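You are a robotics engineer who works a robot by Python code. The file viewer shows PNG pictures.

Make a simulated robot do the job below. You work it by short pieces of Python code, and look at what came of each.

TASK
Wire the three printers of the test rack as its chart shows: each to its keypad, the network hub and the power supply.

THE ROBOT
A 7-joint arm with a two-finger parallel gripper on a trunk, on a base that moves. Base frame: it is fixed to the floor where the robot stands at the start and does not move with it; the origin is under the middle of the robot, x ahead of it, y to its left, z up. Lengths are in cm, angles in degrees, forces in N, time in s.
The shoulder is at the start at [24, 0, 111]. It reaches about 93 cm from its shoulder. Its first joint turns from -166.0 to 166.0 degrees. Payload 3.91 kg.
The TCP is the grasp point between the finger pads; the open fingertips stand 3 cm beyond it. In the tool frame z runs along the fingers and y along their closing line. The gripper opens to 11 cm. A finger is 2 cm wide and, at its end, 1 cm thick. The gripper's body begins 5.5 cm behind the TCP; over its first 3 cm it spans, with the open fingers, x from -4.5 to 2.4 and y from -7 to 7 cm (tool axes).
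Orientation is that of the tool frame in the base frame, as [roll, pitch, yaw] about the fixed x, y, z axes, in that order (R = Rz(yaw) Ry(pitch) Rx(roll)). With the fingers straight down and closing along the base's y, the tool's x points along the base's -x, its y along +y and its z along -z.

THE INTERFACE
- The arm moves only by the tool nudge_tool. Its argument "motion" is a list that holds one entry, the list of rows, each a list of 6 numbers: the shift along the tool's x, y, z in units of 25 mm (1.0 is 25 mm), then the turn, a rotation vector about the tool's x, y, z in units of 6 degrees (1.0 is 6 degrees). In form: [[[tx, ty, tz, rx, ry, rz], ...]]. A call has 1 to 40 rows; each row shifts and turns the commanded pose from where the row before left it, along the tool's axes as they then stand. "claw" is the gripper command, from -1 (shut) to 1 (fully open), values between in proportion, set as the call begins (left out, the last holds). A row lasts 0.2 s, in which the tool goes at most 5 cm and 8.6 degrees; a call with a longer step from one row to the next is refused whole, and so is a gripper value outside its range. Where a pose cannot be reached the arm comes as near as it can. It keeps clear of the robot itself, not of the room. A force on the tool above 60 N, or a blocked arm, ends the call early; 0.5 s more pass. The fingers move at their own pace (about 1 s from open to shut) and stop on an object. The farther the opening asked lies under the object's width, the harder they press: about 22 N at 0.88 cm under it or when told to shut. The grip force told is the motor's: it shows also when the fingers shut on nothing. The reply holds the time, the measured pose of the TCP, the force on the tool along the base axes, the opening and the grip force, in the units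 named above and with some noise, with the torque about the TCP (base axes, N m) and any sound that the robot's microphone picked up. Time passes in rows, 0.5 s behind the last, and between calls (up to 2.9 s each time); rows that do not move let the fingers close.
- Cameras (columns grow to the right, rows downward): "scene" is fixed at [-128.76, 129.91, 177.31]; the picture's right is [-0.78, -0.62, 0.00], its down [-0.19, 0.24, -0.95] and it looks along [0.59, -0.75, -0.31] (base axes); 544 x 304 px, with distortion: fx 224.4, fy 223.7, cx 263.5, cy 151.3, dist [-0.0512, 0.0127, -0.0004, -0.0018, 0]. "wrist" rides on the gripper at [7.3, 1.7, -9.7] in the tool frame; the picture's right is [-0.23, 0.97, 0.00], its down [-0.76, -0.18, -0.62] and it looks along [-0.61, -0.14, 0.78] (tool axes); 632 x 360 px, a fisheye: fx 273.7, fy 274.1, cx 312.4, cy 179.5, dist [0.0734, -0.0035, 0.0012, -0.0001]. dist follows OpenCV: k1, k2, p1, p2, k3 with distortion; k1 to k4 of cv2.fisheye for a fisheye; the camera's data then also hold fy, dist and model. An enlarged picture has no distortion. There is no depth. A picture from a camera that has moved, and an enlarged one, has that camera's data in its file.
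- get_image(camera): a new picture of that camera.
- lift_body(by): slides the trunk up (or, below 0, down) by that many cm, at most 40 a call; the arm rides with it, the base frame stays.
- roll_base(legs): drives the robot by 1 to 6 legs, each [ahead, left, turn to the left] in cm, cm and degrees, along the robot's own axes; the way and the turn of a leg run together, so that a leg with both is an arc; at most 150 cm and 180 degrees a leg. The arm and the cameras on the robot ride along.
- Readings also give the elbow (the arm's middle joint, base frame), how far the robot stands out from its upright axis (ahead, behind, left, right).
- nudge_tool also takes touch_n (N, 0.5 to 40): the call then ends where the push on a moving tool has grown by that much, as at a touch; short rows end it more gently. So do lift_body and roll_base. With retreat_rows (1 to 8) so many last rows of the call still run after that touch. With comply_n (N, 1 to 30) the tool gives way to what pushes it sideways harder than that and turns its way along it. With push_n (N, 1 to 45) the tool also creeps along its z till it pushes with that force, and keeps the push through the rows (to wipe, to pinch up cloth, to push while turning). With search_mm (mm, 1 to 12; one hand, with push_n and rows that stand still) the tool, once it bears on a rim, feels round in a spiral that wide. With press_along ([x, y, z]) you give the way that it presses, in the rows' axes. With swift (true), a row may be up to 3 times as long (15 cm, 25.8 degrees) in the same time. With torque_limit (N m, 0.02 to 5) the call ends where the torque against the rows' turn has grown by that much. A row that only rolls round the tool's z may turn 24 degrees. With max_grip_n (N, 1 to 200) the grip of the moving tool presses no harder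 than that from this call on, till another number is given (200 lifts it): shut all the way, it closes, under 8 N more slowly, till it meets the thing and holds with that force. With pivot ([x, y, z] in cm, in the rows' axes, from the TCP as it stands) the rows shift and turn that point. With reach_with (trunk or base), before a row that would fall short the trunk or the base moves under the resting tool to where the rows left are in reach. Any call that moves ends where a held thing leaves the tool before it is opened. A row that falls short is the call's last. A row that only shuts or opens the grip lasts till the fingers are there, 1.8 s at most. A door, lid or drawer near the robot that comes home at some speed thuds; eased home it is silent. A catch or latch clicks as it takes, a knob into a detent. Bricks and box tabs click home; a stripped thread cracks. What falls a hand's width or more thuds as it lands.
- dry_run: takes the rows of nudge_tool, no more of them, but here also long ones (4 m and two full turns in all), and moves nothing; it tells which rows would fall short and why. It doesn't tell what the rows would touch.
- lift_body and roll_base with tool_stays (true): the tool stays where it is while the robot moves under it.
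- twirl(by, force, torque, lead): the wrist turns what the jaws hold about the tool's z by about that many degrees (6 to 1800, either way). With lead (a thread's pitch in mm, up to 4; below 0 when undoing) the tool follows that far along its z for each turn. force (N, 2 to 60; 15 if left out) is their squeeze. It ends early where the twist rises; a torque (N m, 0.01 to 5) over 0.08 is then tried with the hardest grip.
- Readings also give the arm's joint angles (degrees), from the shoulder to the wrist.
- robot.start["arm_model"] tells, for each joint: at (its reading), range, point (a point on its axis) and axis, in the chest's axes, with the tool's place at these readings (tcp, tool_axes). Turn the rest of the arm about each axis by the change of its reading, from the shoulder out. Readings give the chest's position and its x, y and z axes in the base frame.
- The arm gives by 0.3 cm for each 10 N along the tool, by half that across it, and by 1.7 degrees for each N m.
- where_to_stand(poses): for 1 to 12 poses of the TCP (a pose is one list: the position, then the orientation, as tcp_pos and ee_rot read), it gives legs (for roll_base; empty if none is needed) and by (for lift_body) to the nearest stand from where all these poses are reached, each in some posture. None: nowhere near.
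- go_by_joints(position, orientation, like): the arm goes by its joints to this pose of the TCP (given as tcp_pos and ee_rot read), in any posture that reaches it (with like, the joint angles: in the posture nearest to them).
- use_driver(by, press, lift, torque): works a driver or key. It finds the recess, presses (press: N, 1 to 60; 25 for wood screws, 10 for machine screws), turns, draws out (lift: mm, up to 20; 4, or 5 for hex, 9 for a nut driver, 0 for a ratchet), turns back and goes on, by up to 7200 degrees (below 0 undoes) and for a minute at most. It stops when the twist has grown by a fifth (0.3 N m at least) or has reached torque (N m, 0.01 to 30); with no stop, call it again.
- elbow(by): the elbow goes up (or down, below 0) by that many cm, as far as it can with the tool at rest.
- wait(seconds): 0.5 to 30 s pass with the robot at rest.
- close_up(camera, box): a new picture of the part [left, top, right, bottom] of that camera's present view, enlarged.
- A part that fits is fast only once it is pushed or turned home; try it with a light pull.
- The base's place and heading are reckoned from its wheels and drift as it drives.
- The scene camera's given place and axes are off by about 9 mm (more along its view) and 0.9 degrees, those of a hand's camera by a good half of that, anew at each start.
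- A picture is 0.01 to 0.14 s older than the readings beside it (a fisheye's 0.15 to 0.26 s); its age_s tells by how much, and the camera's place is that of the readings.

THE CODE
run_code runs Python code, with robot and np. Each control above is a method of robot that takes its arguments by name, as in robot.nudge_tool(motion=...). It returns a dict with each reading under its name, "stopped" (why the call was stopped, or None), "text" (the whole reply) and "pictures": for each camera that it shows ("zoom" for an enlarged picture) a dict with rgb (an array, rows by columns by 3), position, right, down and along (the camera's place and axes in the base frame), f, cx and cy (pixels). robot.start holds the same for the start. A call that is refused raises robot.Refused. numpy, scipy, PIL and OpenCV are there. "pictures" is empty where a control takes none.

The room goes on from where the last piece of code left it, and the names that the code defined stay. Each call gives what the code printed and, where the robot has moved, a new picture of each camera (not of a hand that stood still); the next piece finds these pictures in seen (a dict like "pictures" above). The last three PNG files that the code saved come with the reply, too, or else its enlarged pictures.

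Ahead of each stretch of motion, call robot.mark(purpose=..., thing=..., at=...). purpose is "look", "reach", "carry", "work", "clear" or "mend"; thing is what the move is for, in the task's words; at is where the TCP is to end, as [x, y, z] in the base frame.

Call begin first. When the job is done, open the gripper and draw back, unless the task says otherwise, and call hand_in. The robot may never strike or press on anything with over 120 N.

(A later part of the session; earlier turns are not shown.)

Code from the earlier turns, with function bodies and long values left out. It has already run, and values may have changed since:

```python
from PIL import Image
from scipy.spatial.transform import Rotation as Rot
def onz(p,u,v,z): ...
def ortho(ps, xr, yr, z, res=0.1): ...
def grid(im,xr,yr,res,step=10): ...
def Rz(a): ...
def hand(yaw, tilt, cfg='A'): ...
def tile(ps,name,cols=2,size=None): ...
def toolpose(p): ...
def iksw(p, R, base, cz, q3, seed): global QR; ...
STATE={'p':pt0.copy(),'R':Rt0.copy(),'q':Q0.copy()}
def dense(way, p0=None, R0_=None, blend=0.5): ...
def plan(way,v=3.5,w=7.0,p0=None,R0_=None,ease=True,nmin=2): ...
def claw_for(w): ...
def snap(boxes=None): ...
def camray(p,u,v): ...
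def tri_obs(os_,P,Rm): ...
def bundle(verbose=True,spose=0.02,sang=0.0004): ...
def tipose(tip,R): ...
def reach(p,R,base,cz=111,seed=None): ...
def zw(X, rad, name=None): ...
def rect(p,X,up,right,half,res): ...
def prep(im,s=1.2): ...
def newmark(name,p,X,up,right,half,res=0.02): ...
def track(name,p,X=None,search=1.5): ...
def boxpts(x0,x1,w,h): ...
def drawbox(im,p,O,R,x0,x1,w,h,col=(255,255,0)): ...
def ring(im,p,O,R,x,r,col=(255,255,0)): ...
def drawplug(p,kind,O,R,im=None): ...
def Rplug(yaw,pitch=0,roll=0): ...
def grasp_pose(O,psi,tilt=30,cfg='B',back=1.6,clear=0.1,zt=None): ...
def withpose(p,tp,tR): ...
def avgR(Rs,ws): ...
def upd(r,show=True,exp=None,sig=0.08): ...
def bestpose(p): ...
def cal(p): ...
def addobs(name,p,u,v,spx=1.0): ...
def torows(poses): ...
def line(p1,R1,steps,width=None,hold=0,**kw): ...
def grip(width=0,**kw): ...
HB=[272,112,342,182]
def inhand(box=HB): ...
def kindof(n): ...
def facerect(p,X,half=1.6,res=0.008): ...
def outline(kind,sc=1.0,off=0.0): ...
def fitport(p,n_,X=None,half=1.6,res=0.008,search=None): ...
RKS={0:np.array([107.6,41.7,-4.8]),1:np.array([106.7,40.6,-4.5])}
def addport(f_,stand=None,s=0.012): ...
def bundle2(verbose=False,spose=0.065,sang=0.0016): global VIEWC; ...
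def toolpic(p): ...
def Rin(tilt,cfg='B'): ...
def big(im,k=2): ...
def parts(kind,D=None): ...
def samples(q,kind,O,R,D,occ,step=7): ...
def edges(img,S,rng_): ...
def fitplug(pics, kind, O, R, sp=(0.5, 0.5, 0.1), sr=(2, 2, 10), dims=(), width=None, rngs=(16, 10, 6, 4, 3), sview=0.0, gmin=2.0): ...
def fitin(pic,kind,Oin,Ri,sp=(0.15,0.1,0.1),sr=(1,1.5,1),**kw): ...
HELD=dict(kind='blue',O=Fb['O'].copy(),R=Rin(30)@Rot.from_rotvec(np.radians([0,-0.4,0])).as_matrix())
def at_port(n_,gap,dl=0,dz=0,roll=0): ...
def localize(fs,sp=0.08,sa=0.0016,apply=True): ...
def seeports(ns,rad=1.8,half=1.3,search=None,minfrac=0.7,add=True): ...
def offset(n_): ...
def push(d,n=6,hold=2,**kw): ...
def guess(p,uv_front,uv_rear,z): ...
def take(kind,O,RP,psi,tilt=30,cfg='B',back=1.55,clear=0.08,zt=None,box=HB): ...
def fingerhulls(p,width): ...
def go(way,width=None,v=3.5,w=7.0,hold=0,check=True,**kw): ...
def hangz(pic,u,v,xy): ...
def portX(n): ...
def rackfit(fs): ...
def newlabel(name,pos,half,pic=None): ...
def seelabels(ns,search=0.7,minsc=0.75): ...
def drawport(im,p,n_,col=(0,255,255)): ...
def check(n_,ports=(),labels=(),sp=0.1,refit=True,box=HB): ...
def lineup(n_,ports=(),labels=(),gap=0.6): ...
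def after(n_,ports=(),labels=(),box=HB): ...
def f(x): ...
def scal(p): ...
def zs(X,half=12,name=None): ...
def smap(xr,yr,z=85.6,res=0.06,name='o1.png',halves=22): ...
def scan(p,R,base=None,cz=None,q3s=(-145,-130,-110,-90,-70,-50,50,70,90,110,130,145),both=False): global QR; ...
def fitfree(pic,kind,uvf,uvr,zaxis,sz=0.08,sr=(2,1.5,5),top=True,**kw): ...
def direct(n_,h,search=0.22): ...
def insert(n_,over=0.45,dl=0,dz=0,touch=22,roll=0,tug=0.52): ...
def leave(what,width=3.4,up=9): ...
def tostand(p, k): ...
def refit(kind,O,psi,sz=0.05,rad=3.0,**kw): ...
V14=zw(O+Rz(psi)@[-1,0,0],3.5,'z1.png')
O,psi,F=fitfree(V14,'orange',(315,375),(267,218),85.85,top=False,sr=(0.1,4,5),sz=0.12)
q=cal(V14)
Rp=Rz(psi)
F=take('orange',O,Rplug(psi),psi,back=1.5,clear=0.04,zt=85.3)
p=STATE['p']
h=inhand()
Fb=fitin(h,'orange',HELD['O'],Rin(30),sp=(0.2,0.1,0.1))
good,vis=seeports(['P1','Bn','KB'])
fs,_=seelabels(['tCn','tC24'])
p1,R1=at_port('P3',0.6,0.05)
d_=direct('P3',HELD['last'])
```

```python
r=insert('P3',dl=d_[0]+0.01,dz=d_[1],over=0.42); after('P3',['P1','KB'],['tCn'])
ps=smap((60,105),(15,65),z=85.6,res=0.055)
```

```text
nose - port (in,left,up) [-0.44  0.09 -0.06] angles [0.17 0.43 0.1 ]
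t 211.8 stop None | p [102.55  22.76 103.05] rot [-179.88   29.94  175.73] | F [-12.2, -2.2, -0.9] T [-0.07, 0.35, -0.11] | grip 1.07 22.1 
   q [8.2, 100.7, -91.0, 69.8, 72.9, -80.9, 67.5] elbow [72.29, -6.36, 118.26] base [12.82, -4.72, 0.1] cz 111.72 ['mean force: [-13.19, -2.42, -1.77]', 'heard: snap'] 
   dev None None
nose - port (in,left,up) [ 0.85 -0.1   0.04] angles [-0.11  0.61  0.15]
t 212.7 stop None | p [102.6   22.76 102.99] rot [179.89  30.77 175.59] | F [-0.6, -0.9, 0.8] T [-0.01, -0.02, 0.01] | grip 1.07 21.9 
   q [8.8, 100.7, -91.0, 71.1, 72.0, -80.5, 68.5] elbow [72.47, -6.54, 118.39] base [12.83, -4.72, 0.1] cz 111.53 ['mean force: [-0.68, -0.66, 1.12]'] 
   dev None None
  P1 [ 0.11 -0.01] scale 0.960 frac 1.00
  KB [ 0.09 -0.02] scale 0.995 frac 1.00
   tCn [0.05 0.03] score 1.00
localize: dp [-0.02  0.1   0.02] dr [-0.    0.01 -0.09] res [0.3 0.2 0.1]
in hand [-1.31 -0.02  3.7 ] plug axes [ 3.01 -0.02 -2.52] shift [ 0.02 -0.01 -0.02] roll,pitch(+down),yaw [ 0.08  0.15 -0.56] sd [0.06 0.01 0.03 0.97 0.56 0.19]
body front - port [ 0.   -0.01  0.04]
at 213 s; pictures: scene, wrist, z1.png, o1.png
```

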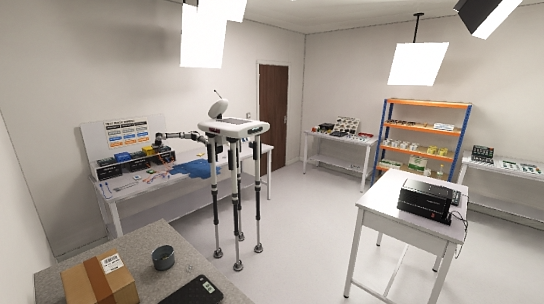

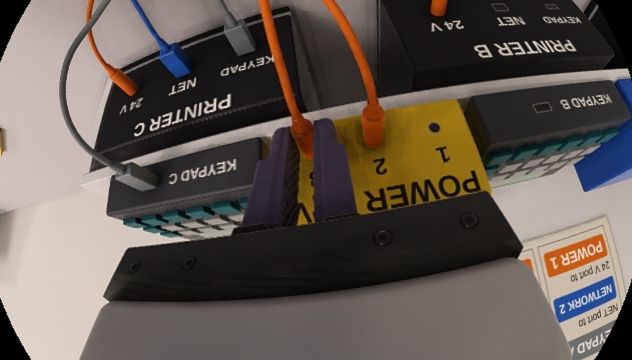

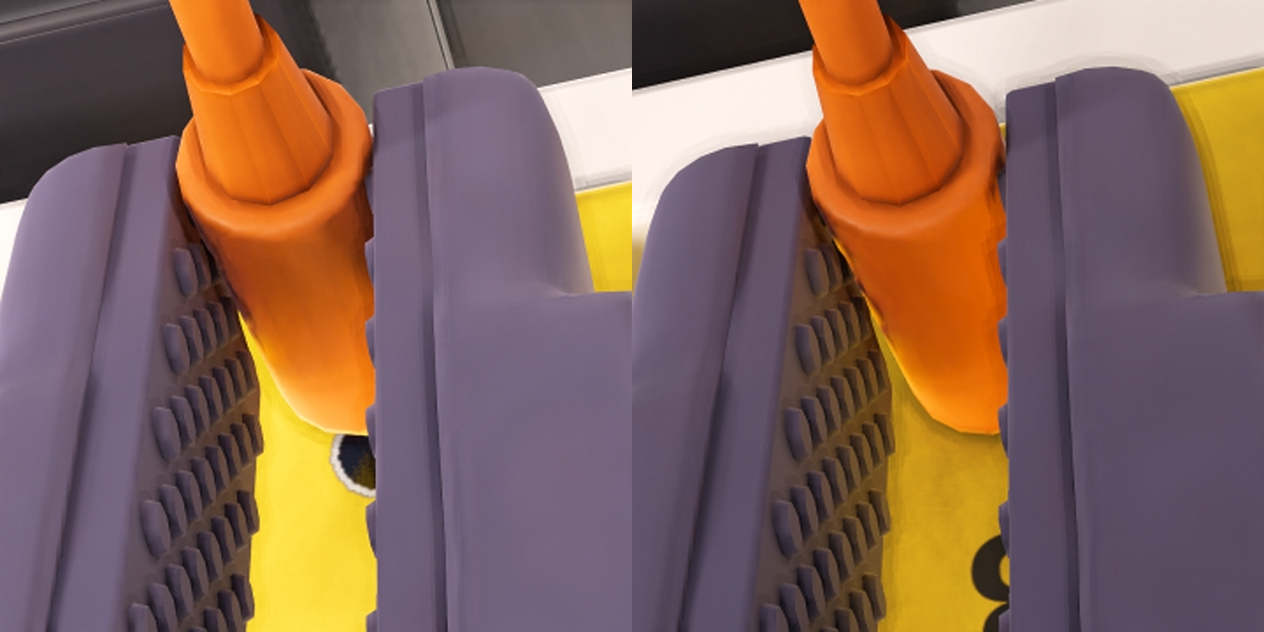

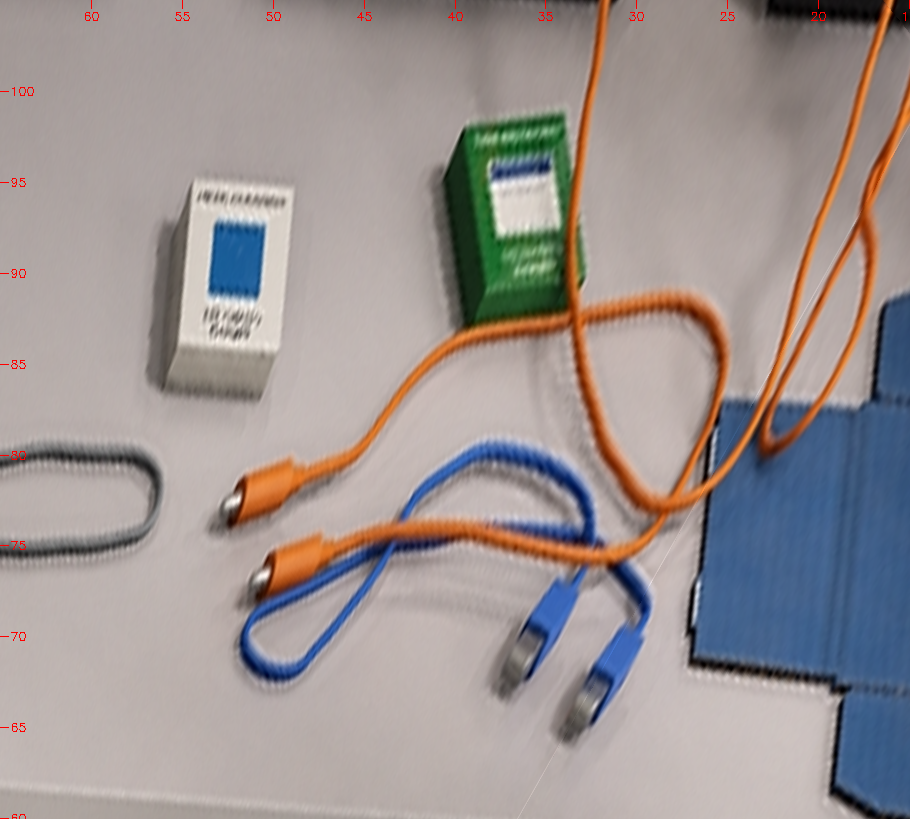

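```python
w0=leave('orange plug in POWER 3',2.8,9)
O=np.array([73.2,50.2,85.55]); psi=110
gp,gR=grasp_pose(O,psi); pre=gp-4.5*gR[:,2]
robot.mark(purpose='reach',thing='orange power cable for printer A',at=[float(x) for x in gp])
r=go([w0,([86,17,110],hand(30,30,'B')),([77,12,102],hand(95,30,'B'))],v=3.6,w=7)
r=robot.roll_base(legs=[[0.3,31,0]]); upd(r); STAND=3; RKS[3]=RKS[2].copy()
r=go([(pre,gR)],v=3.0,hold=1)
V15=zw(O+Rz(psi)@[-1,0,0],4.0,'z1.png')
```

```text
t 213.6 stop None | p [102.57  22.86 102.99] rot [179.89  30.78 175.59] | F [1.1, 0.4, 0.5] T [-0.02, 0.02, 0.0] | grip 2.76 0.2 
   q [8.8, 100.7, -91.0, 71.2, 72.0, -80.5, 68.6] elbow [72.39, -6.55, 118.28] base [12.82, -4.72, 0.1] cz 111.52 ['mean force: [0.43, -0.02, 0.83]'] 
   dev [-0.02  0.02 -0.07] [-0.   -0.02  0.1 ]
t 217.8 stop None | p [ 76.97  11.95 102.06] rot [179.76  29.89 -85.14] | F [0.2, -0.5, -0.8] T [-0.03, 0.01, -0.01] | grip 2.76 0.1 
   q [47.7, 82.7, -71.4, 119.5, 104.6, -82.3, -22.7] elbow [63.49, -28.96, 107.57] base [12.82, -4.72, 0.1] cz 111.0 [] 
   dev [-0.04 -0.07  0.08] [-0.13  0.19 -0.02]
t 220.8 stop None | p [ 77.23  42.42 102.06] rot [179.78  29.86 -85.3 ] | F [-0.6, -0.1, 0.6] T [0.03, -0.02, -0.01] | grip 2.76 0.0 
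   q [47.7, 82.7, -71.4, 119.4, 104.6, -82.3, -22.6] elbow [63.61, 1.49, 107.38] base [13.15, 25.89, -0.1] cz 110.99 [] 
   dev None None
t 222.5 stop None | p [75.15 45.35 92.12] rot [179.96  30.24 -70.15] | F [0.1, 0.6, 0.0] T [-0.05, 0.01, 0.0] | grip 2.76 0.1 
   q [45.4, 73.7, -82.4, 119.2, 97.7, -80.5, -37.9] elbow [63.73, 3.77, 101.6] base [13.15, 25.93, -0.1] cz 111.22 [] 
   dev [0.14 0.23 0.07] [ 0.21  0.11 -0.13]
at 223 s; pictures: scene, wrist, z1.png
```

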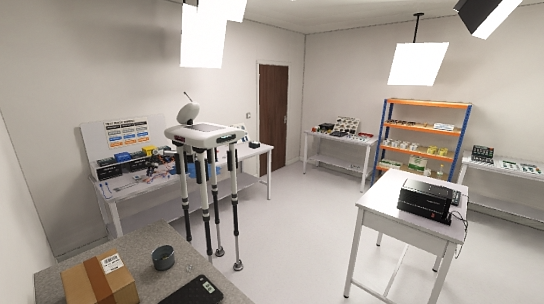

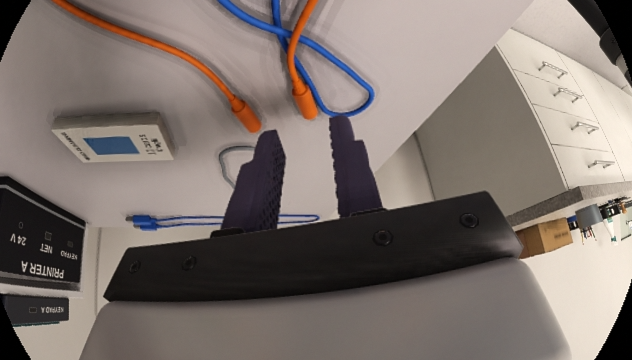

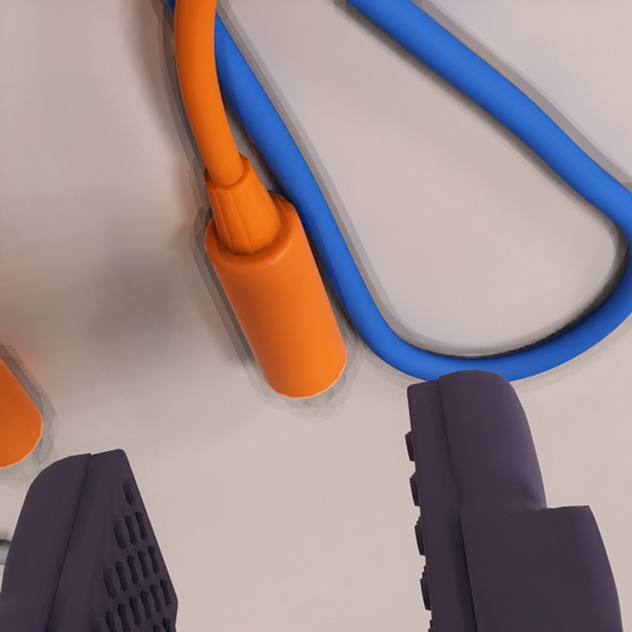

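```python
V16=zw([77.8,50.4,85.55],3.5,'z2.png')
xr=(72,84);yr=(44,56)
Image.fromarray(grid(ortho([cal(V16)],xr,yr,85.55,0.025),xr,yr,0.025,2)).save('o1.png')
```

```text
at 223 s; pictures: z2.png, o1.png
```

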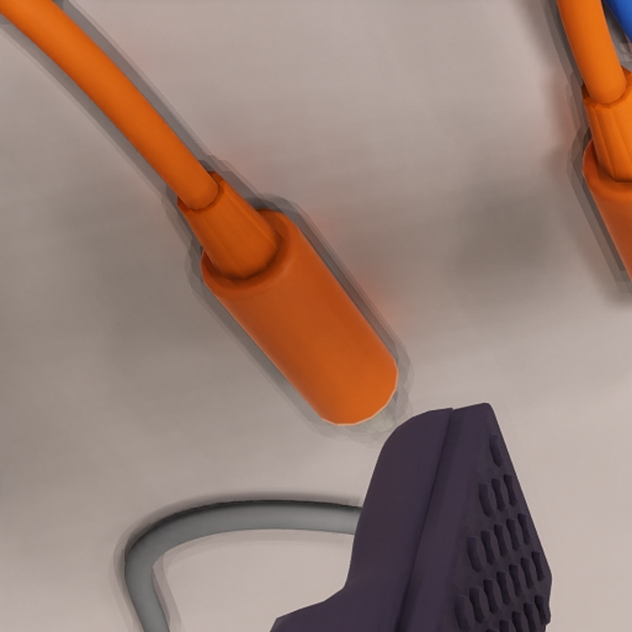

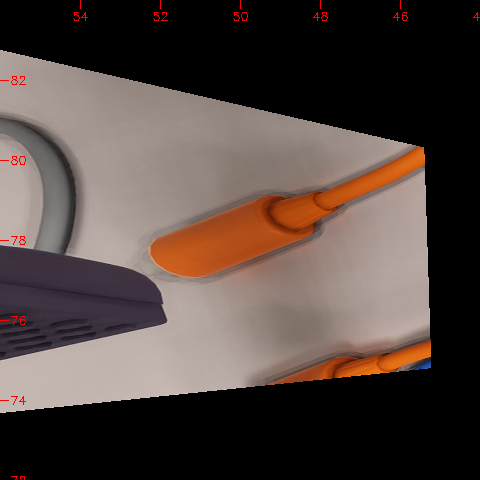

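```python
O,psi,F=fitfree(V16,'orange',(352,380),(250,252),85.53,top=False,sr=(0.1,1.5,5),sz=0.05); v0=F['vis'][0]
gp,gR=grasp_pose(O,psi,back=1.45,clear=0.04); robot.mark(purpose='reach',thing='orange power cable for printer A',at=[float(x) for x in gp])
r=go([(gp-3.2*gR[:,2]+Rz(psi)@[0,0,0],gR)],v=2.0)
O,psi,F=refit('orange',O,psi); v1=F['vis'][0]
assert np.linalg.norm(F['x'][:2])<0.5
F=take('orange',O,Rplug(psi),psi,back=1.45,clear=0.04); tile([v0,v1,F['vis'][0]],'z1.png',3)
```

```text
len 2.63 O [77.61 51.56 85.43] psi 111.1 roll,pitch(+down) [0.   0.29] sd [0.05 0.02 0.04 0.1  0.75 0.46]
t 224.2 stop None | p [79.28 47.32 90.83] rot [-179.97   29.68  -68.71] | F [-0.5, 0.4, -0.1] T [-0.03, 0.0, -0.01] | grip 2.76 0.1 
   q [39.4, 74.7, -82.3, 109.6, 98.1, -80.3, -43.2] elbow [66.31, 6.5, 101.87] base [13.15, 25.93, -0.1] cz 111.04 [] 
   dev [ 0.04  0.01 -0.06] [-0.29 -0.14  0.18]
[77.67 51.66 85.47] 111.31817389200968 [ 0.08 -0.1   0.05 -0.    0.47  0.22]
t 226.6 stop None | p [78.76 48.88 88.14] rot [-179.98   29.68  -68.73] | F [0.3, 0.5, 0.4] T [0.02, 0.02, 0.01] | grip 2.76 0.0 
   q [38.1, 72.4, -84.9, 109.3, 94.8, -78.3, -42.7] elbow [66.29, 7.59, 100.3] base [13.15, 25.93, -0.1] cz 111.04 [] 
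   dev [ 0.03 -0.05  0.05] [-0.29 -0.14 -0.06]
t 227.4 stop None | p [78.76 48.88 88.18] rot [179.82  30.21 -68.74] | F [-0.1, 0.5, 0.1] T [-0.01, -0.01, 0.01] | grip 1.04 21.9 
   q [38.2, 72.1, -84.8, 109.2, 95.0, -78.3, -43.0] elbow [66.33, 7.32, 100.19] base [13.15, 25.93, -0.1] cz 111.04 ['mean force: [-0.16, -0.13, -0.17]'] 
   dev [-0.   -0.01  0.1 ] [0.43 0.36 0.09]
in hand [-1.32 -0.03  3.79] plug axes [ 3.04 -0.03 -2.62] shift [ 0.06 -0.03  0.1 ] roll,pitch(+down),yaw [ 0.07  0.52 -0.2 ] sd [0.06 0.01 0.03 0.96 0.52 0.16]
at 227 s; pictures: scene, wrist, z1.png
```

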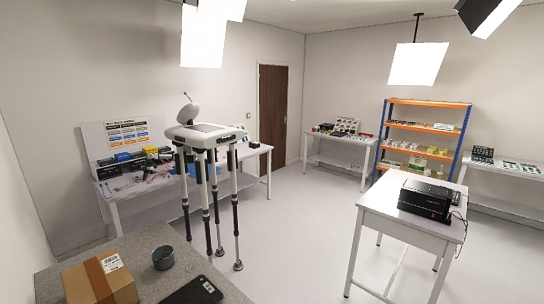

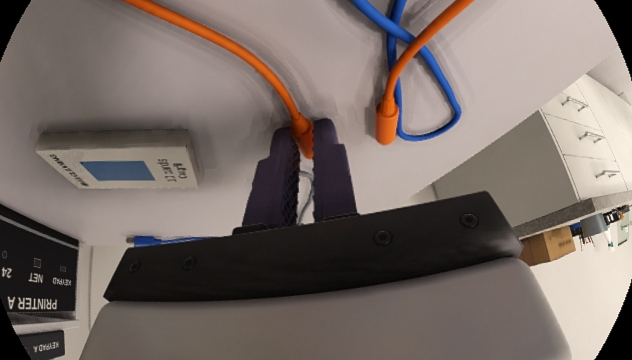

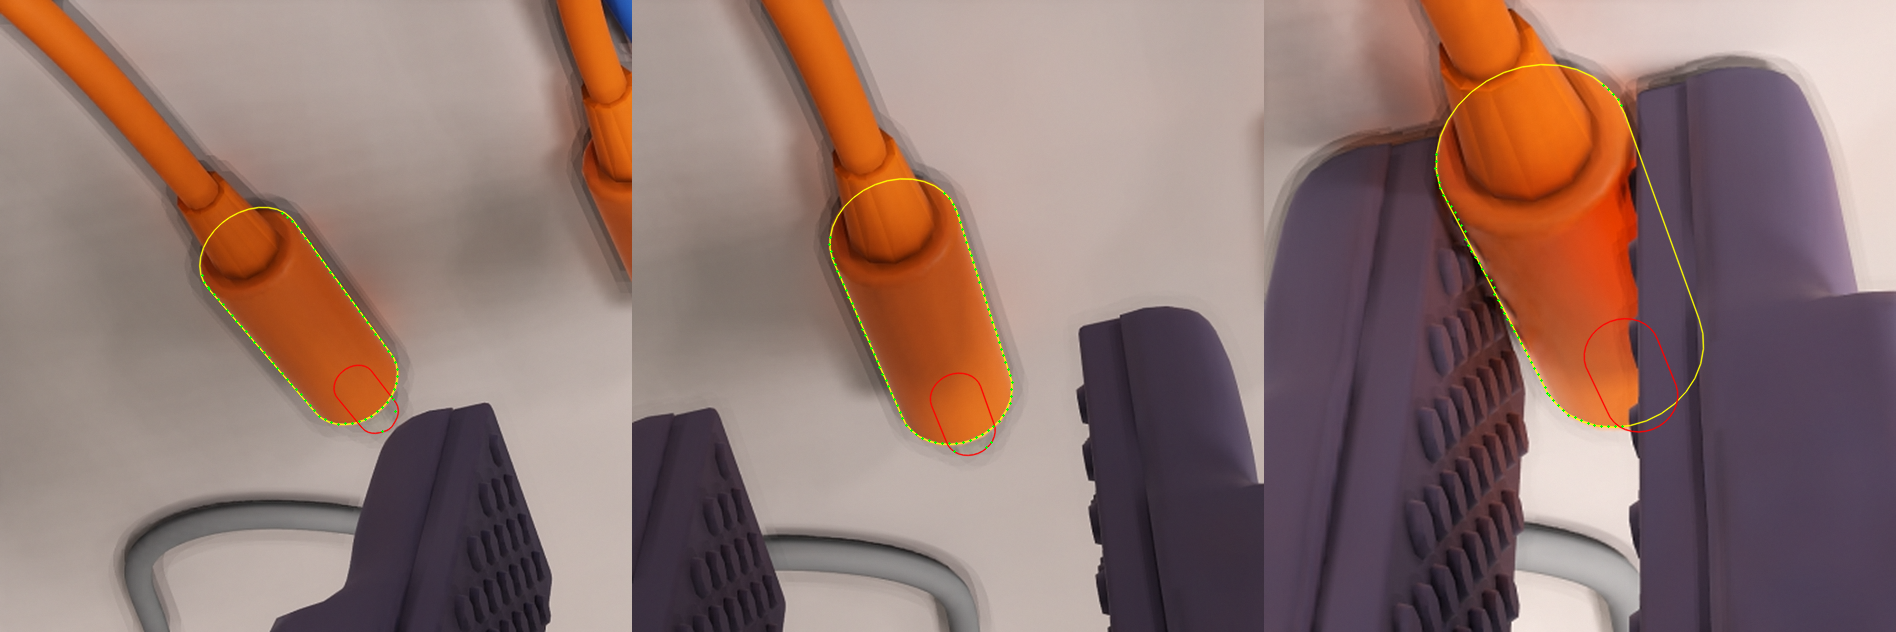

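```python
robot.mark(purpose='carry',thing='orange power cable to the 24 V port of printer A',at=[float(x) for x in at_port('A24',0)[0]])
p=STATE['p']
r=go([(p+[-1,2,7],STATE['R'],0.4),([73,70,107],hand(80,35,'B'),0.4),([73,66,128],hand(45,55,'B'))],v=3.0,w=6)
za=zs([82,45,95],36,'z2.png')
```

```text
t 231.8 stop None | p [ 72.84  66.12 127.94] rot [-179.33   55.28 -134.59] | F [0.2, 0.0, 0.3] T [-0.02, 0.02, -0.02] | grip 1.04 22.1 
   q [10.8, 110.2, -57.2, 110.9, 72.9, -84.6, 59.8] elbow [70.29, 22.85, 125.32] base [13.15, 25.93, -0.1] cz 111.04 [] 
   dev [-0.21  0.15 -0.08] [-0.07 -0.47 -0.14]
at 232 s; pictures: scene, wrist, z2.png
```

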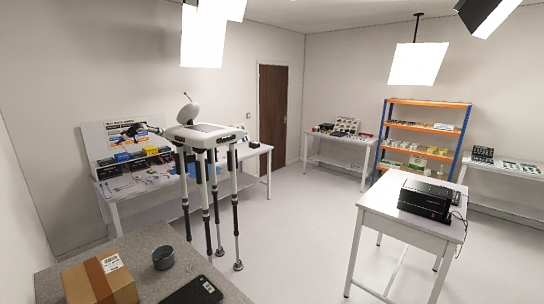

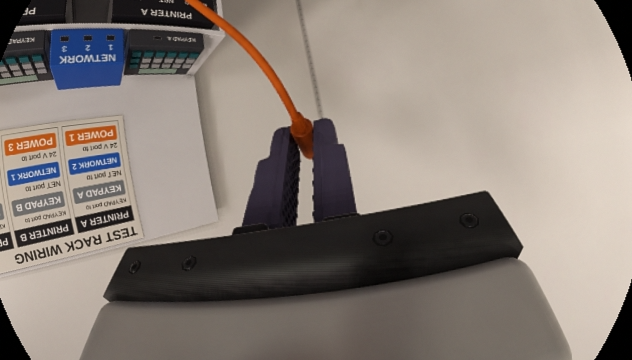

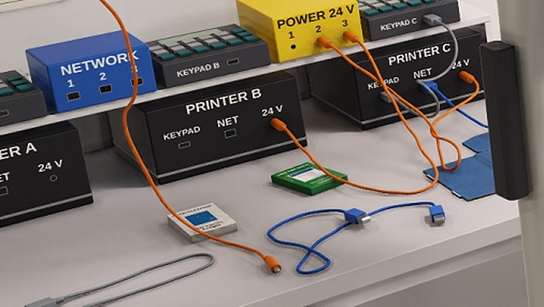

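```python
ps=smap((60,105),(20,85),z=85.6,res=0.06); za=zs([76,45,86],16,'z2.png')
```

```text
at 233 s; pictures: o1.png, z2.png
```

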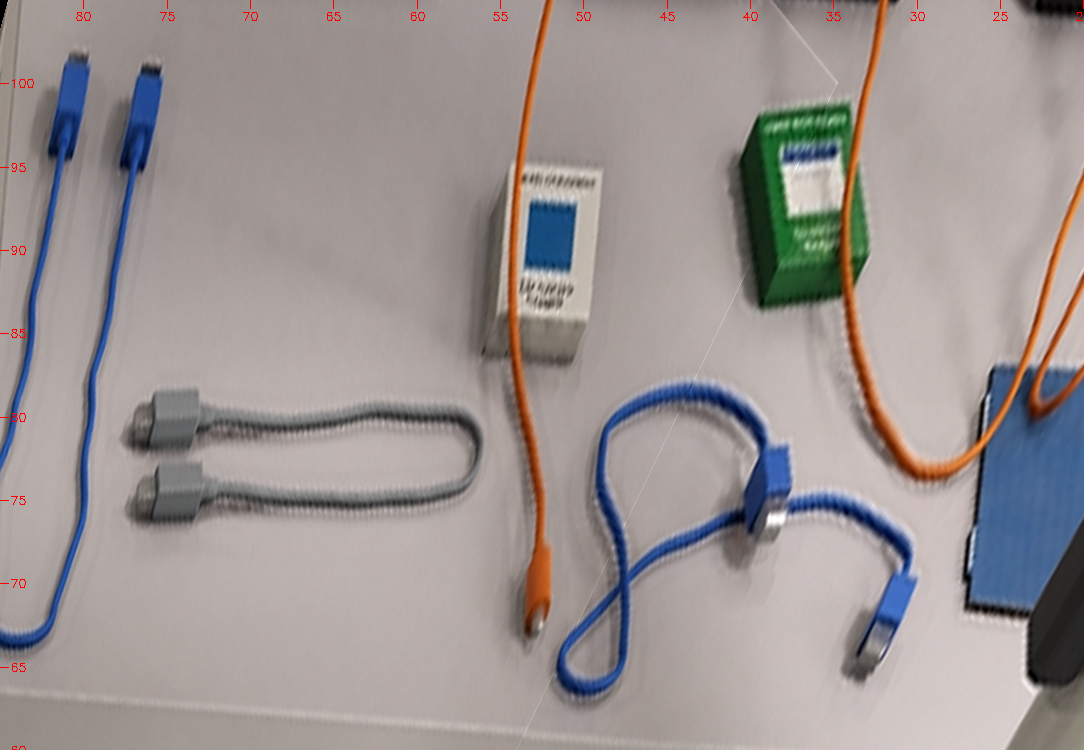

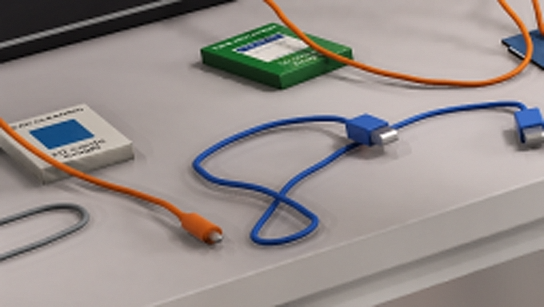

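```python
p1,R1=at_port('A24',7,0,7)
r=go([([84,72,116],hand(15,42,'B')),([91,67,106],hand(-2,32,'B')),(p1,R1)],v=2.8,w=6,hold=1)
good,vis=seeports(['An','Ak','Bk','Bn'],half=2.2,rad=2.8,add=False); rackfit(good); [addport(g) for g in good]
h=inhand(); Fb=fitin(h,'orange',HELD['O'],Rin(30),sp=(0.2,0.1,0.1)); tile(vis+Fb['vis'],'z1.png',5,300); za=zs([88,58,90],28,'z2.png')
```

```text
t 237.4 stop None | p [97.63 63.13 99.48] rot [179.81  29.99 175.52] | F [-0.1, -0.3, -0.1] T [0.0, 0.05, 0.0] | grip 1.04 22.2 
   q [-2.4, 93.3, -84.5, 69.5, 62.2, -88.6, 75.2] elbow [73.12, 30.94, 113.4] base [13.15, 25.93, -0.1] cz 110.85 [] 
   dev [-0.21 -0.09 -0.13] [ 0.16 -0.    0.1 ]
  An [0.39 0.19] scale 0.973 frac 1.00
  Ak [0.5  0.22] scale 0.979 frac 1.00
  Bk [0.13 0.23] scale 0.981 frac 1.00
  Bn [0.07 0.23] scale 0.973 frac 1.00
rack moved [ 0.28 -0.37  0.14] sd [0.03 0.03 0.11] res [0.7 0.6 0.3 0.3]
localize: dp [ 0.    0.   -0.03] dr [-0.02  0.01 -0.  ] res [0.7 0.5 0.4 0.3]
in hand [-1.31 -0.01  3.74] plug axes [ 3.   -0.01 -2.58] shift [-0.04  0.02  0.04] roll,pitch(+down),yaw [ 0.03 -0.16  0.11] sd [0.06 0.01 0.03 0.97 0.52 0.17]
at 238 s; pictures: scene, wrist, z1.png, z2.png
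```

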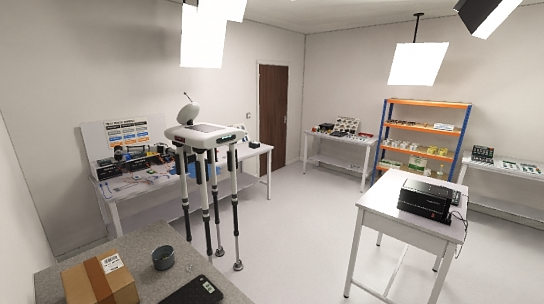

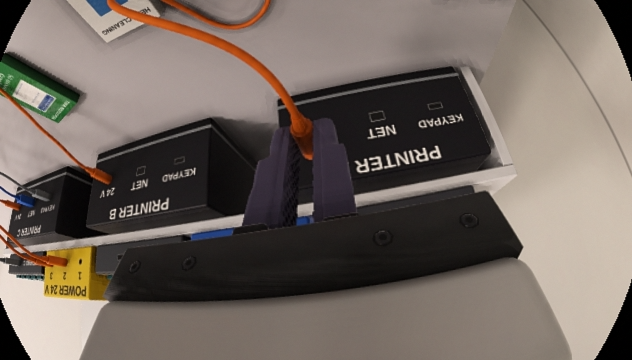

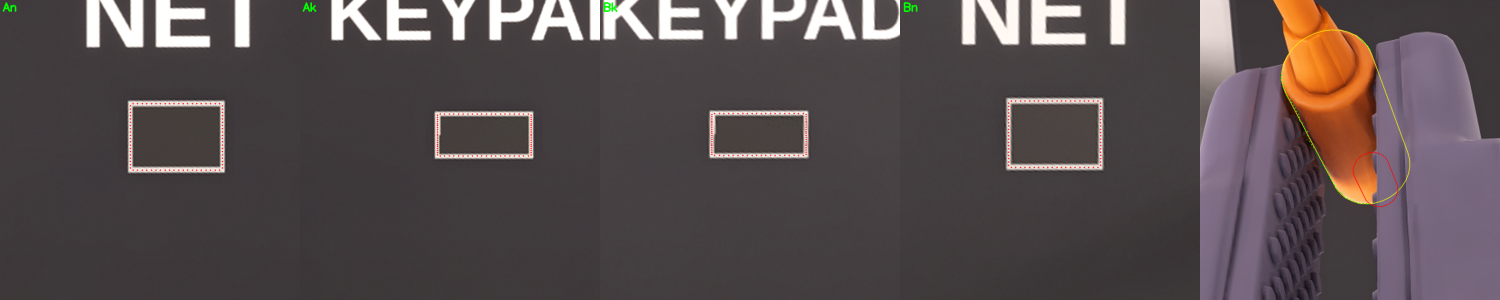

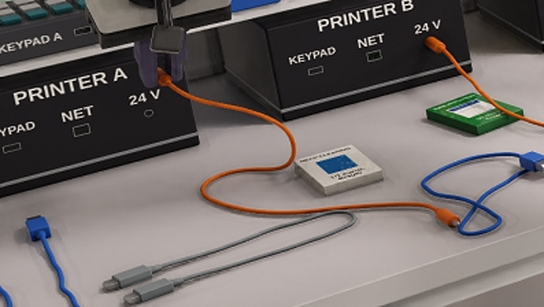

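```python
HELD['O']=Fb['O']
p1,R1=at_port('A24',0.6,0.08); p0,_=at_port('A24',3.2,0.08,0.5)
r=go([(p0,R1,0.4),(p1,R1)],v=2.0,hold=2); check('A24',['An','Ak','Bk','Bn']); d_=direct('A24',HELD['last'])
```

```text
t 240.7 stop None | p [104.42  62.44  92.57] rot [-179.89   29.7   175.69] | F [0.8, 0.2, -1.0] T [-0.03, 0.02, 0.0] | grip 1.04 22.7 
   q [-8.3, 87.4, -85.4, 50.1, 58.5, -78.6, 64.7] elbow [72.24, 34.57, 109.45] base [13.15, 25.93, -0.1] cz 110.85 ['mean force: [0.01, 0.31, -0.21]'] 
   dev [-0.03  0.06  0.04] [-0.08  0.31 -0.02]
  An [0.04 0.03] scale 0.984 frac 1.00
  Ak [0.02 0.03] scale 0.995 frac 1.00
  Bk [0.12 0.04] scale 1.003 frac 1.00
  Bn [0.17 0.03] scale 0.990 frac 1.00
localize: dp [ 0.06  0.04 -0.06] dr [ 0.03 -0.    0.04] res [0.1 0.1 0.3 0.4]
in hand [-1.29 -0.01  3.71] plug axes [ 2.97 -0.01 -2.57] shift [-0.03  0.    0.02] roll,pitch(+down),yaw [0.1  0.19 0.04] sd [0.05 0.01 0.02 0.97 0.48 0.17]
nose - port (in,left,up) [-0.62  0.17 -0.03] angles [-0.07  0.49  0.02]
direct: port is left -0.000 up -0.005 of the model; points 22, seen 1.00
at 241 s; pictures: scene, wrist, z1.png
```

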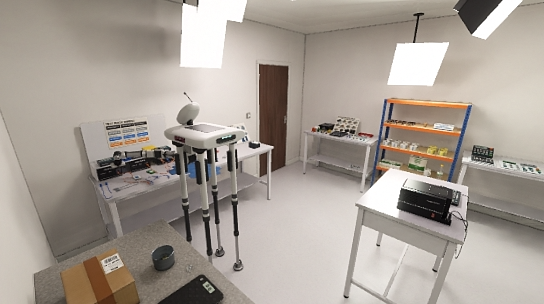

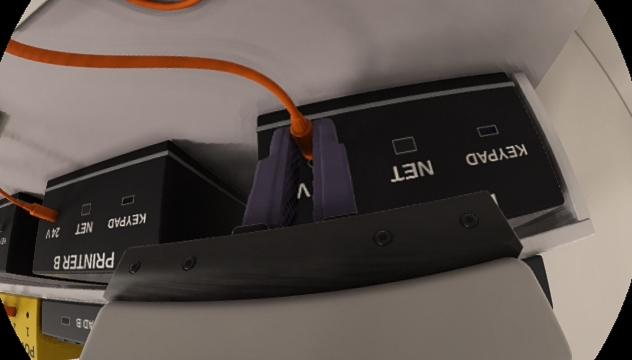

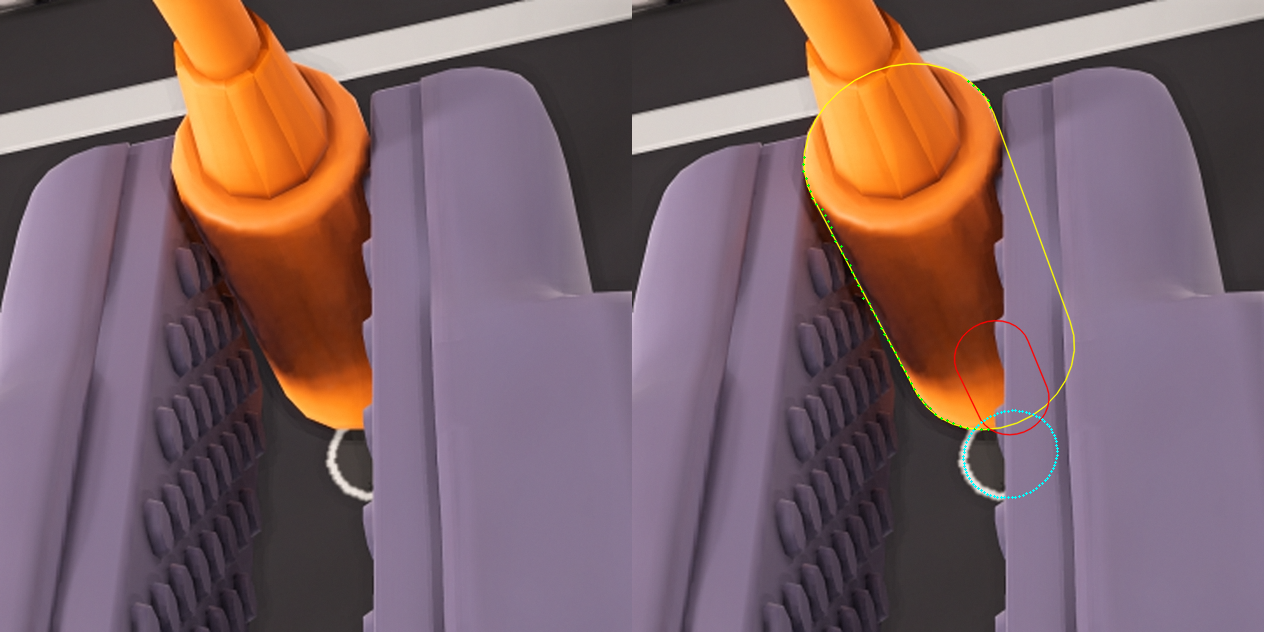

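```python
r=insert('A24',dl=d_[0],dz=d_[1],over=0.42,tug=0.56); after('A24',['An','Ak','Bk'])
ps=smap((60,105),(25,75),z=85.55,res=0.055); za=zs([72,50,86],12,'z2.png')
```

```text
nose - port (in,left,up) [-0.62  0.17 -0.03] angles [-0.07  0.49  0.02]
t 243.8 stop None | p [106.02  62.09  92.58] rot [-179.8    29.76  175.57] | F [-10.3, -1.5, -0.9] T [-0.04, 0.21, -0.09] | grip 1.04 21.4 
   q [-10.5, 87.4, -84.7, 43.9, 58.6, -76.9, 61.1] elbow [72.08, 36.03, 109.45] base [13.14, 25.93, -0.1] cz 110.86 ['mean force: [-10.11, -1.77, -0.79]', 'heard: snap'] 
   dev None None
nose - port (in,left,up) [ 0.96 -0.11  0.04] angles [-0.17  0.42 -0.19]
t 244.7 stop None | p [105.94  62.12  92.59] rot [-179.85   30.58  175.63] | F [3.5, 0.4, 0.3] T [0.03, -0.02, 0.0] | grip 1.04 21.8 
   q [-9.7, 87.3, -84.9, 45.7, 57.7, -76.8, 62.2] elbow [72.14, 35.02, 109.27] base [13.16, 25.93, -0.1] cz 110.85 ['mean force: [2.71, 0.31, -0.32]'] 
   dev None None
  An [0.07 0.06] scale 0.979 frac 1.00
  Ak [0.08 0.06] scale 0.990 frac 1.00
  Bk [0.18 0.02] scale 1.004 frac 1.00
localize: dp [ 0.05  0.07 -0.07] dr [-0.02  0.    0.12] res [0.3 0.2 0.1]
in hand [-1.25  0.    3.67] plug axes [ 2.93  0.   -2.54] shift [-0.05  0.01  0.01] roll,pitch(+down),yaw [ 0.08  0.41 -0.07] sd [0.06 0.01 0.03 0.96 0.49 0.16]
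body front - port [-0.02  0.01  0.04]
at 245 s; pictures: scene, wrist, z1.png, o1.png, z2.png
```

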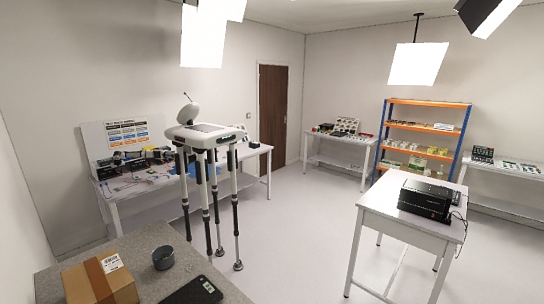

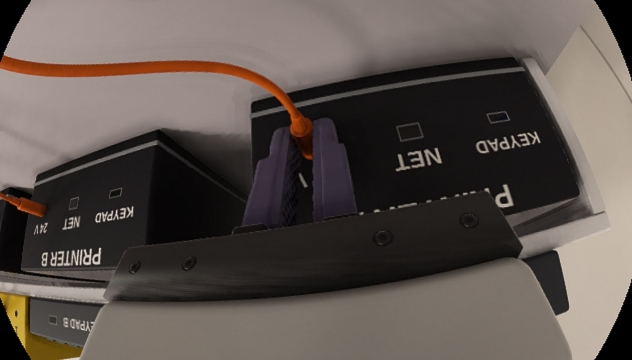

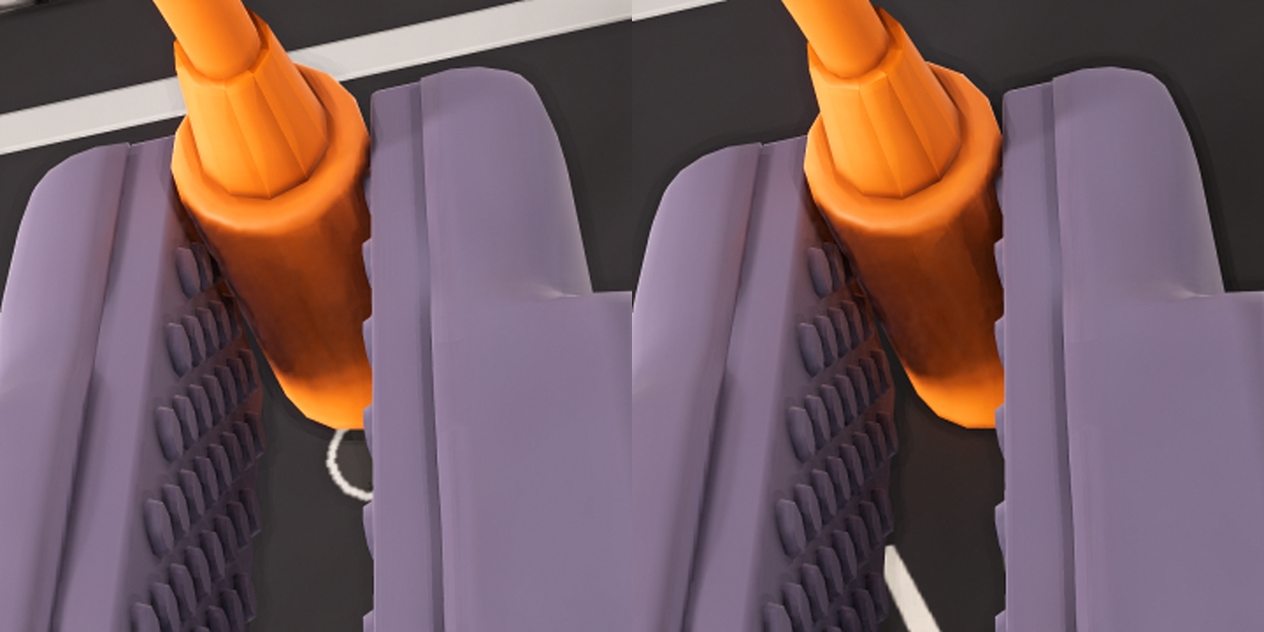

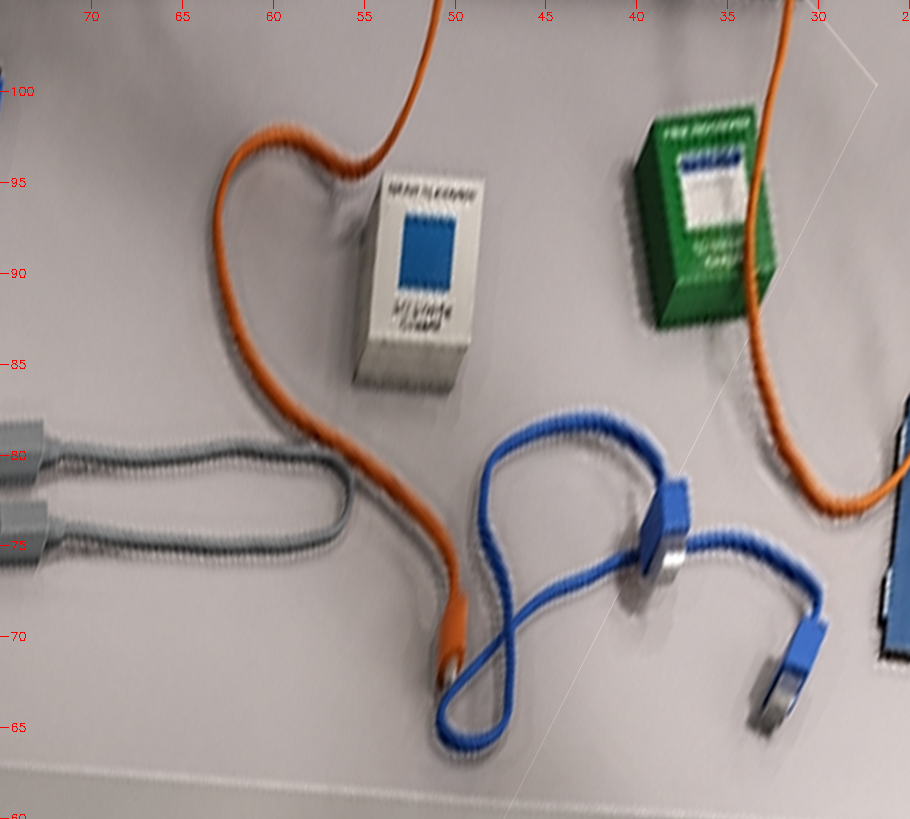

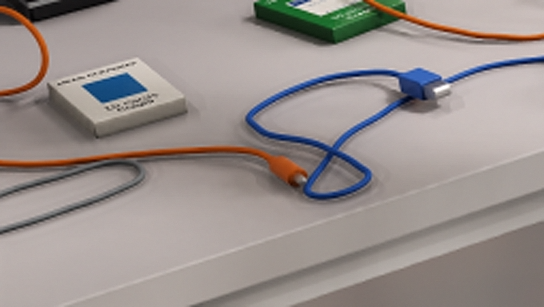

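```python
w0=leave('orange plug in printer A',2.5,10)
O=np.array([68.5,50.3,85.53]); psi=176
gp,gR=grasp_pose(O,psi); pre=gp-4.5*gR[:,2]
robot.mark(purpose='reach',thing='free end of the orange power cable of printer A',at=[float(x) for x in gp])
r=go([w0,([86,57,104],hand(60,28,'B')),([76,51,99],hand(145,28,'B')),(pre,gR)],v=3.4,w=8,hold=1)
V17=zw(O+Rz(psi)@[-1,0,0],4,'z1.png')
```

```text
t 245.5 stop None | p [105.92  62.18  92.52] rot [-179.8    30.57  175.64] | F [0.1, 0.1, -0.7] T [-0.04, 0.04, 0.01] | grip 2.54 0.1 
   q [-9.5, 87.3, -84.9, 46.3, 57.7, -76.9, 62.5] elbow [72.41, 35.48, 109.34] base [13.14, 25.93, -0.1] cz 110.85 ['mean force: [1.52, 0.17, -0.11]'] 
   dev [-0.23 -0.05 -0.02] [-0.03  0.01 -0.14]
t 251.5 stop None | p [73.76 49.92 92.19] rot [-179.8    30.16   -3.9 ] | F [0.7, 0.2, -0.2] T [0.0, 0.02, 0.03] | grip 2.54 0.0 
   q [22.7, 82.0, -85.1, 98.9, 112.9, -100.4, -96.2] elbow [71.51, 15.31, 106.69] base [13.15, 25.93, -0.1] cz 111.42 [] 
   dev [-0.1  -0.01  0.15] [ 0.18  0.15 -0.  ]
at 251 s; pictures: scene, wrist, z1.png
```

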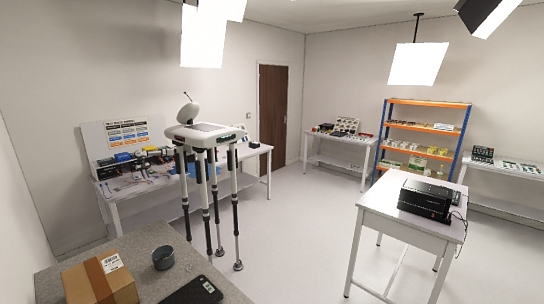

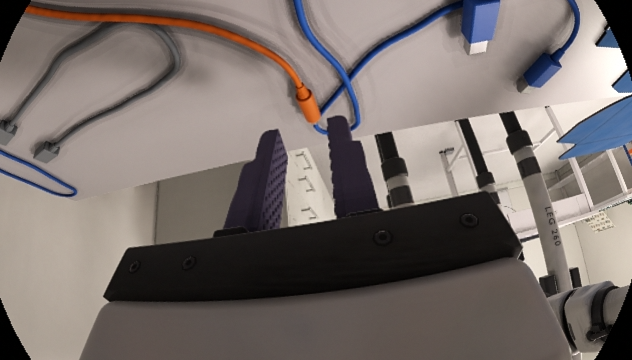

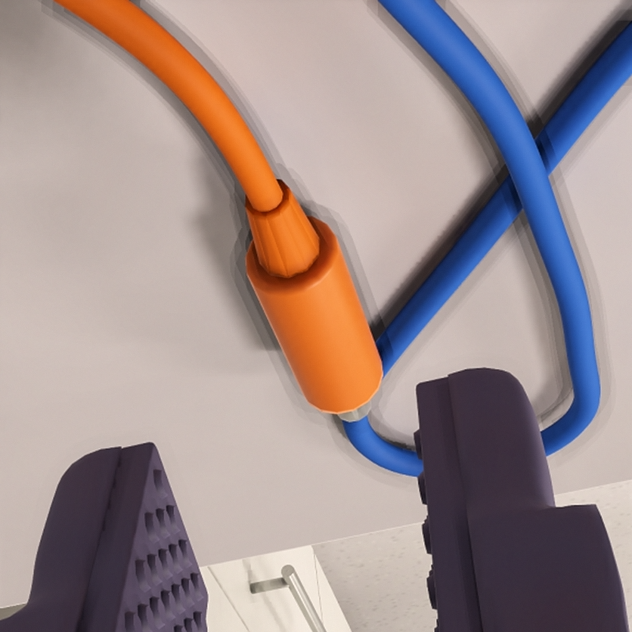

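```python
O,psi,F=fitfree(V17,'orange',(342,378),(291,250),85.53,top=False,sr=(0.1,4,5),sz=0.1)
q=cal(V17); Rp=Rz(psi)
for uv in [(390,350),(430,297),(470,250),(510,197),(525,160),(480,85),(565,280)]: print(Rp.T@(onz(q,*uv,85.25)-O))
V18=zw([69,31,85.6],4); V19=zw([76,38.5,85.8],4); tile([V18,V19],'z2.png')
```

```text
len 2.80 O [68.27 50.24 85.43] psi 178.0 roll,pitch(+down) [0.   1.41] sd [0.07 0.01 0.05 0.1  0.65 0.22]
[-0.1   0.74 -0.18]
[-1.03  1.47 -0.18]
[-1.76  2.11 -0.18]
[-2.54  2.72 -0.18]
[-3.1   2.97 -0.18]
[-4.42  2.62 -0.18]
[-0.7   3.23 -0.18]
at 251 s; pictures: z1.png, z2.png
```

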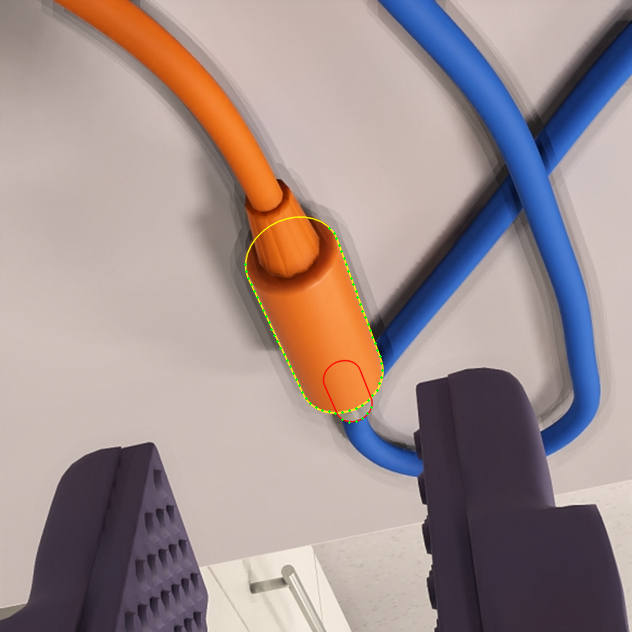

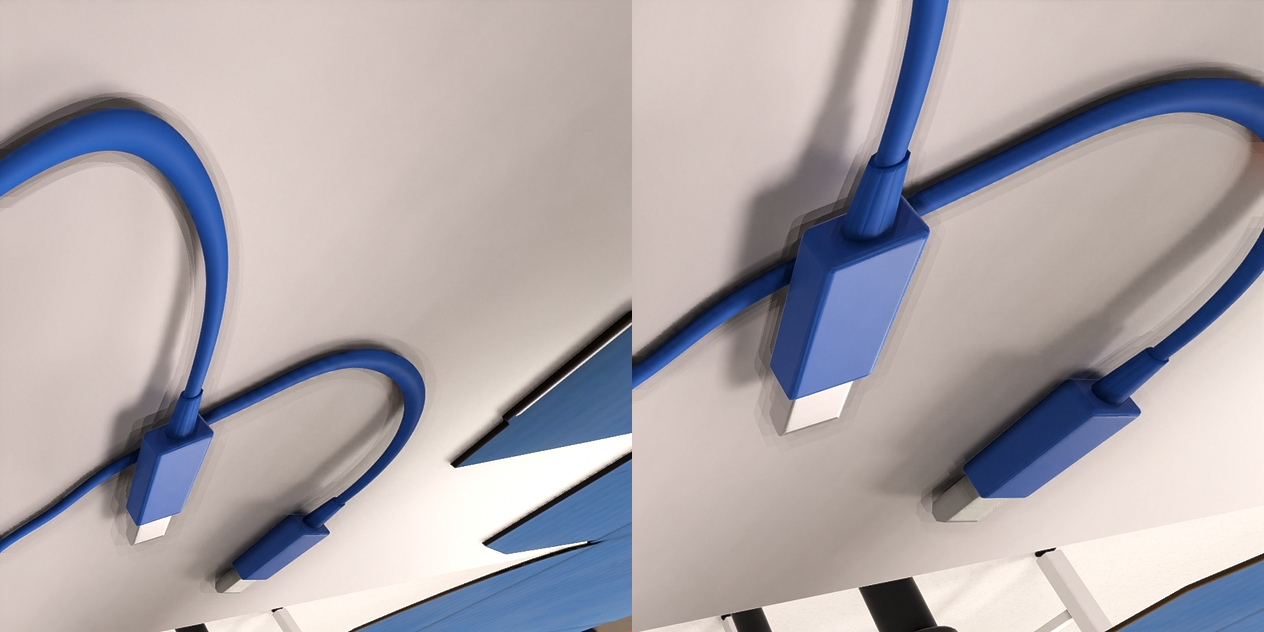

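```python
def take(kind,O,RP,psi,tilt=30,cfg='B',back=1.55,clear=0.08,zt=None,box=HB,width=None):
    gp,gR=grasp_pose(O,psi,tilt,cfg,back,clear,zt)
    r=line(gp,gR,[4,7,8,8,7,5,3,1.5,0.8,0.5],hold=1,touch_n=4,width=width)
    if r['stopped']: return None
    r=grip(0)
    Oi=STATE['R'].T@(np.array(O)-STATE['p']); Oi[1]=0
    h=inhand(box); F=fitin(h,kind,Oi,Rin(tilt,cfg),sp=(0.2,0.1,0.12))
    HELD.update(kind=kind,O=F['O'],R=Rin(tilt,cfg),pic=h,tilt=tilt,cfg=cfg); Image.fromarray(F['vis'][0]).save('z1.png'); return F
F=take('orange',O,Rplug(psi),psi,back=1.55,clear=0.03,width=2.05)
```

```text
t 254.3 stop None | p [71.32 50.08 88.17] rot [-179.89   30.18   -1.91] | F [0.1, 0.3, 0.3] T [0.0, -0.02, 0.03] | grip 2.05 0.0 
   q [23.3, 79.4, -88.9, 102.5, 109.9, -97.5, -96.5] elbow [71.12, 14.79, 104.59] base [13.15, 25.93, -0.1] cz 110.9 [] 
   dev [ 0.   -0.1   0.12] [0.1  0.18 0.08]
t 255.2 stop None | p [71.32 50.06 88.19] rot [-179.89   30.18   -1.92] | F [0.5, -0.4, -0.2] T [0.05, -0.03, 0.0] | grip 1.06 22.2 
   q [23.4, 79.4, -88.9, 102.5, 109.9, -97.5, -96.5] elbow [71.12, 14.79, 104.59] base [13.15, 25.93, -0.1] cz 110.89 ['mean force: [0.02, -0.22, 0.34]'] 
   dev [ 0.   -0.04  0.04] [-0. -0. -0.]
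in hand [-1.48 -0.01  3.83] plug axes [ 3.2  -0.01 -2.58] shift [ 0.15 -0.01  0.19] roll,pitch(+down),yaw [-0.02  0.18 -0.17] sd [0.07 0.01 0.04 0.97 0.56 0.19]
at 255 s; pictures: scene, wrist, z1.png
```

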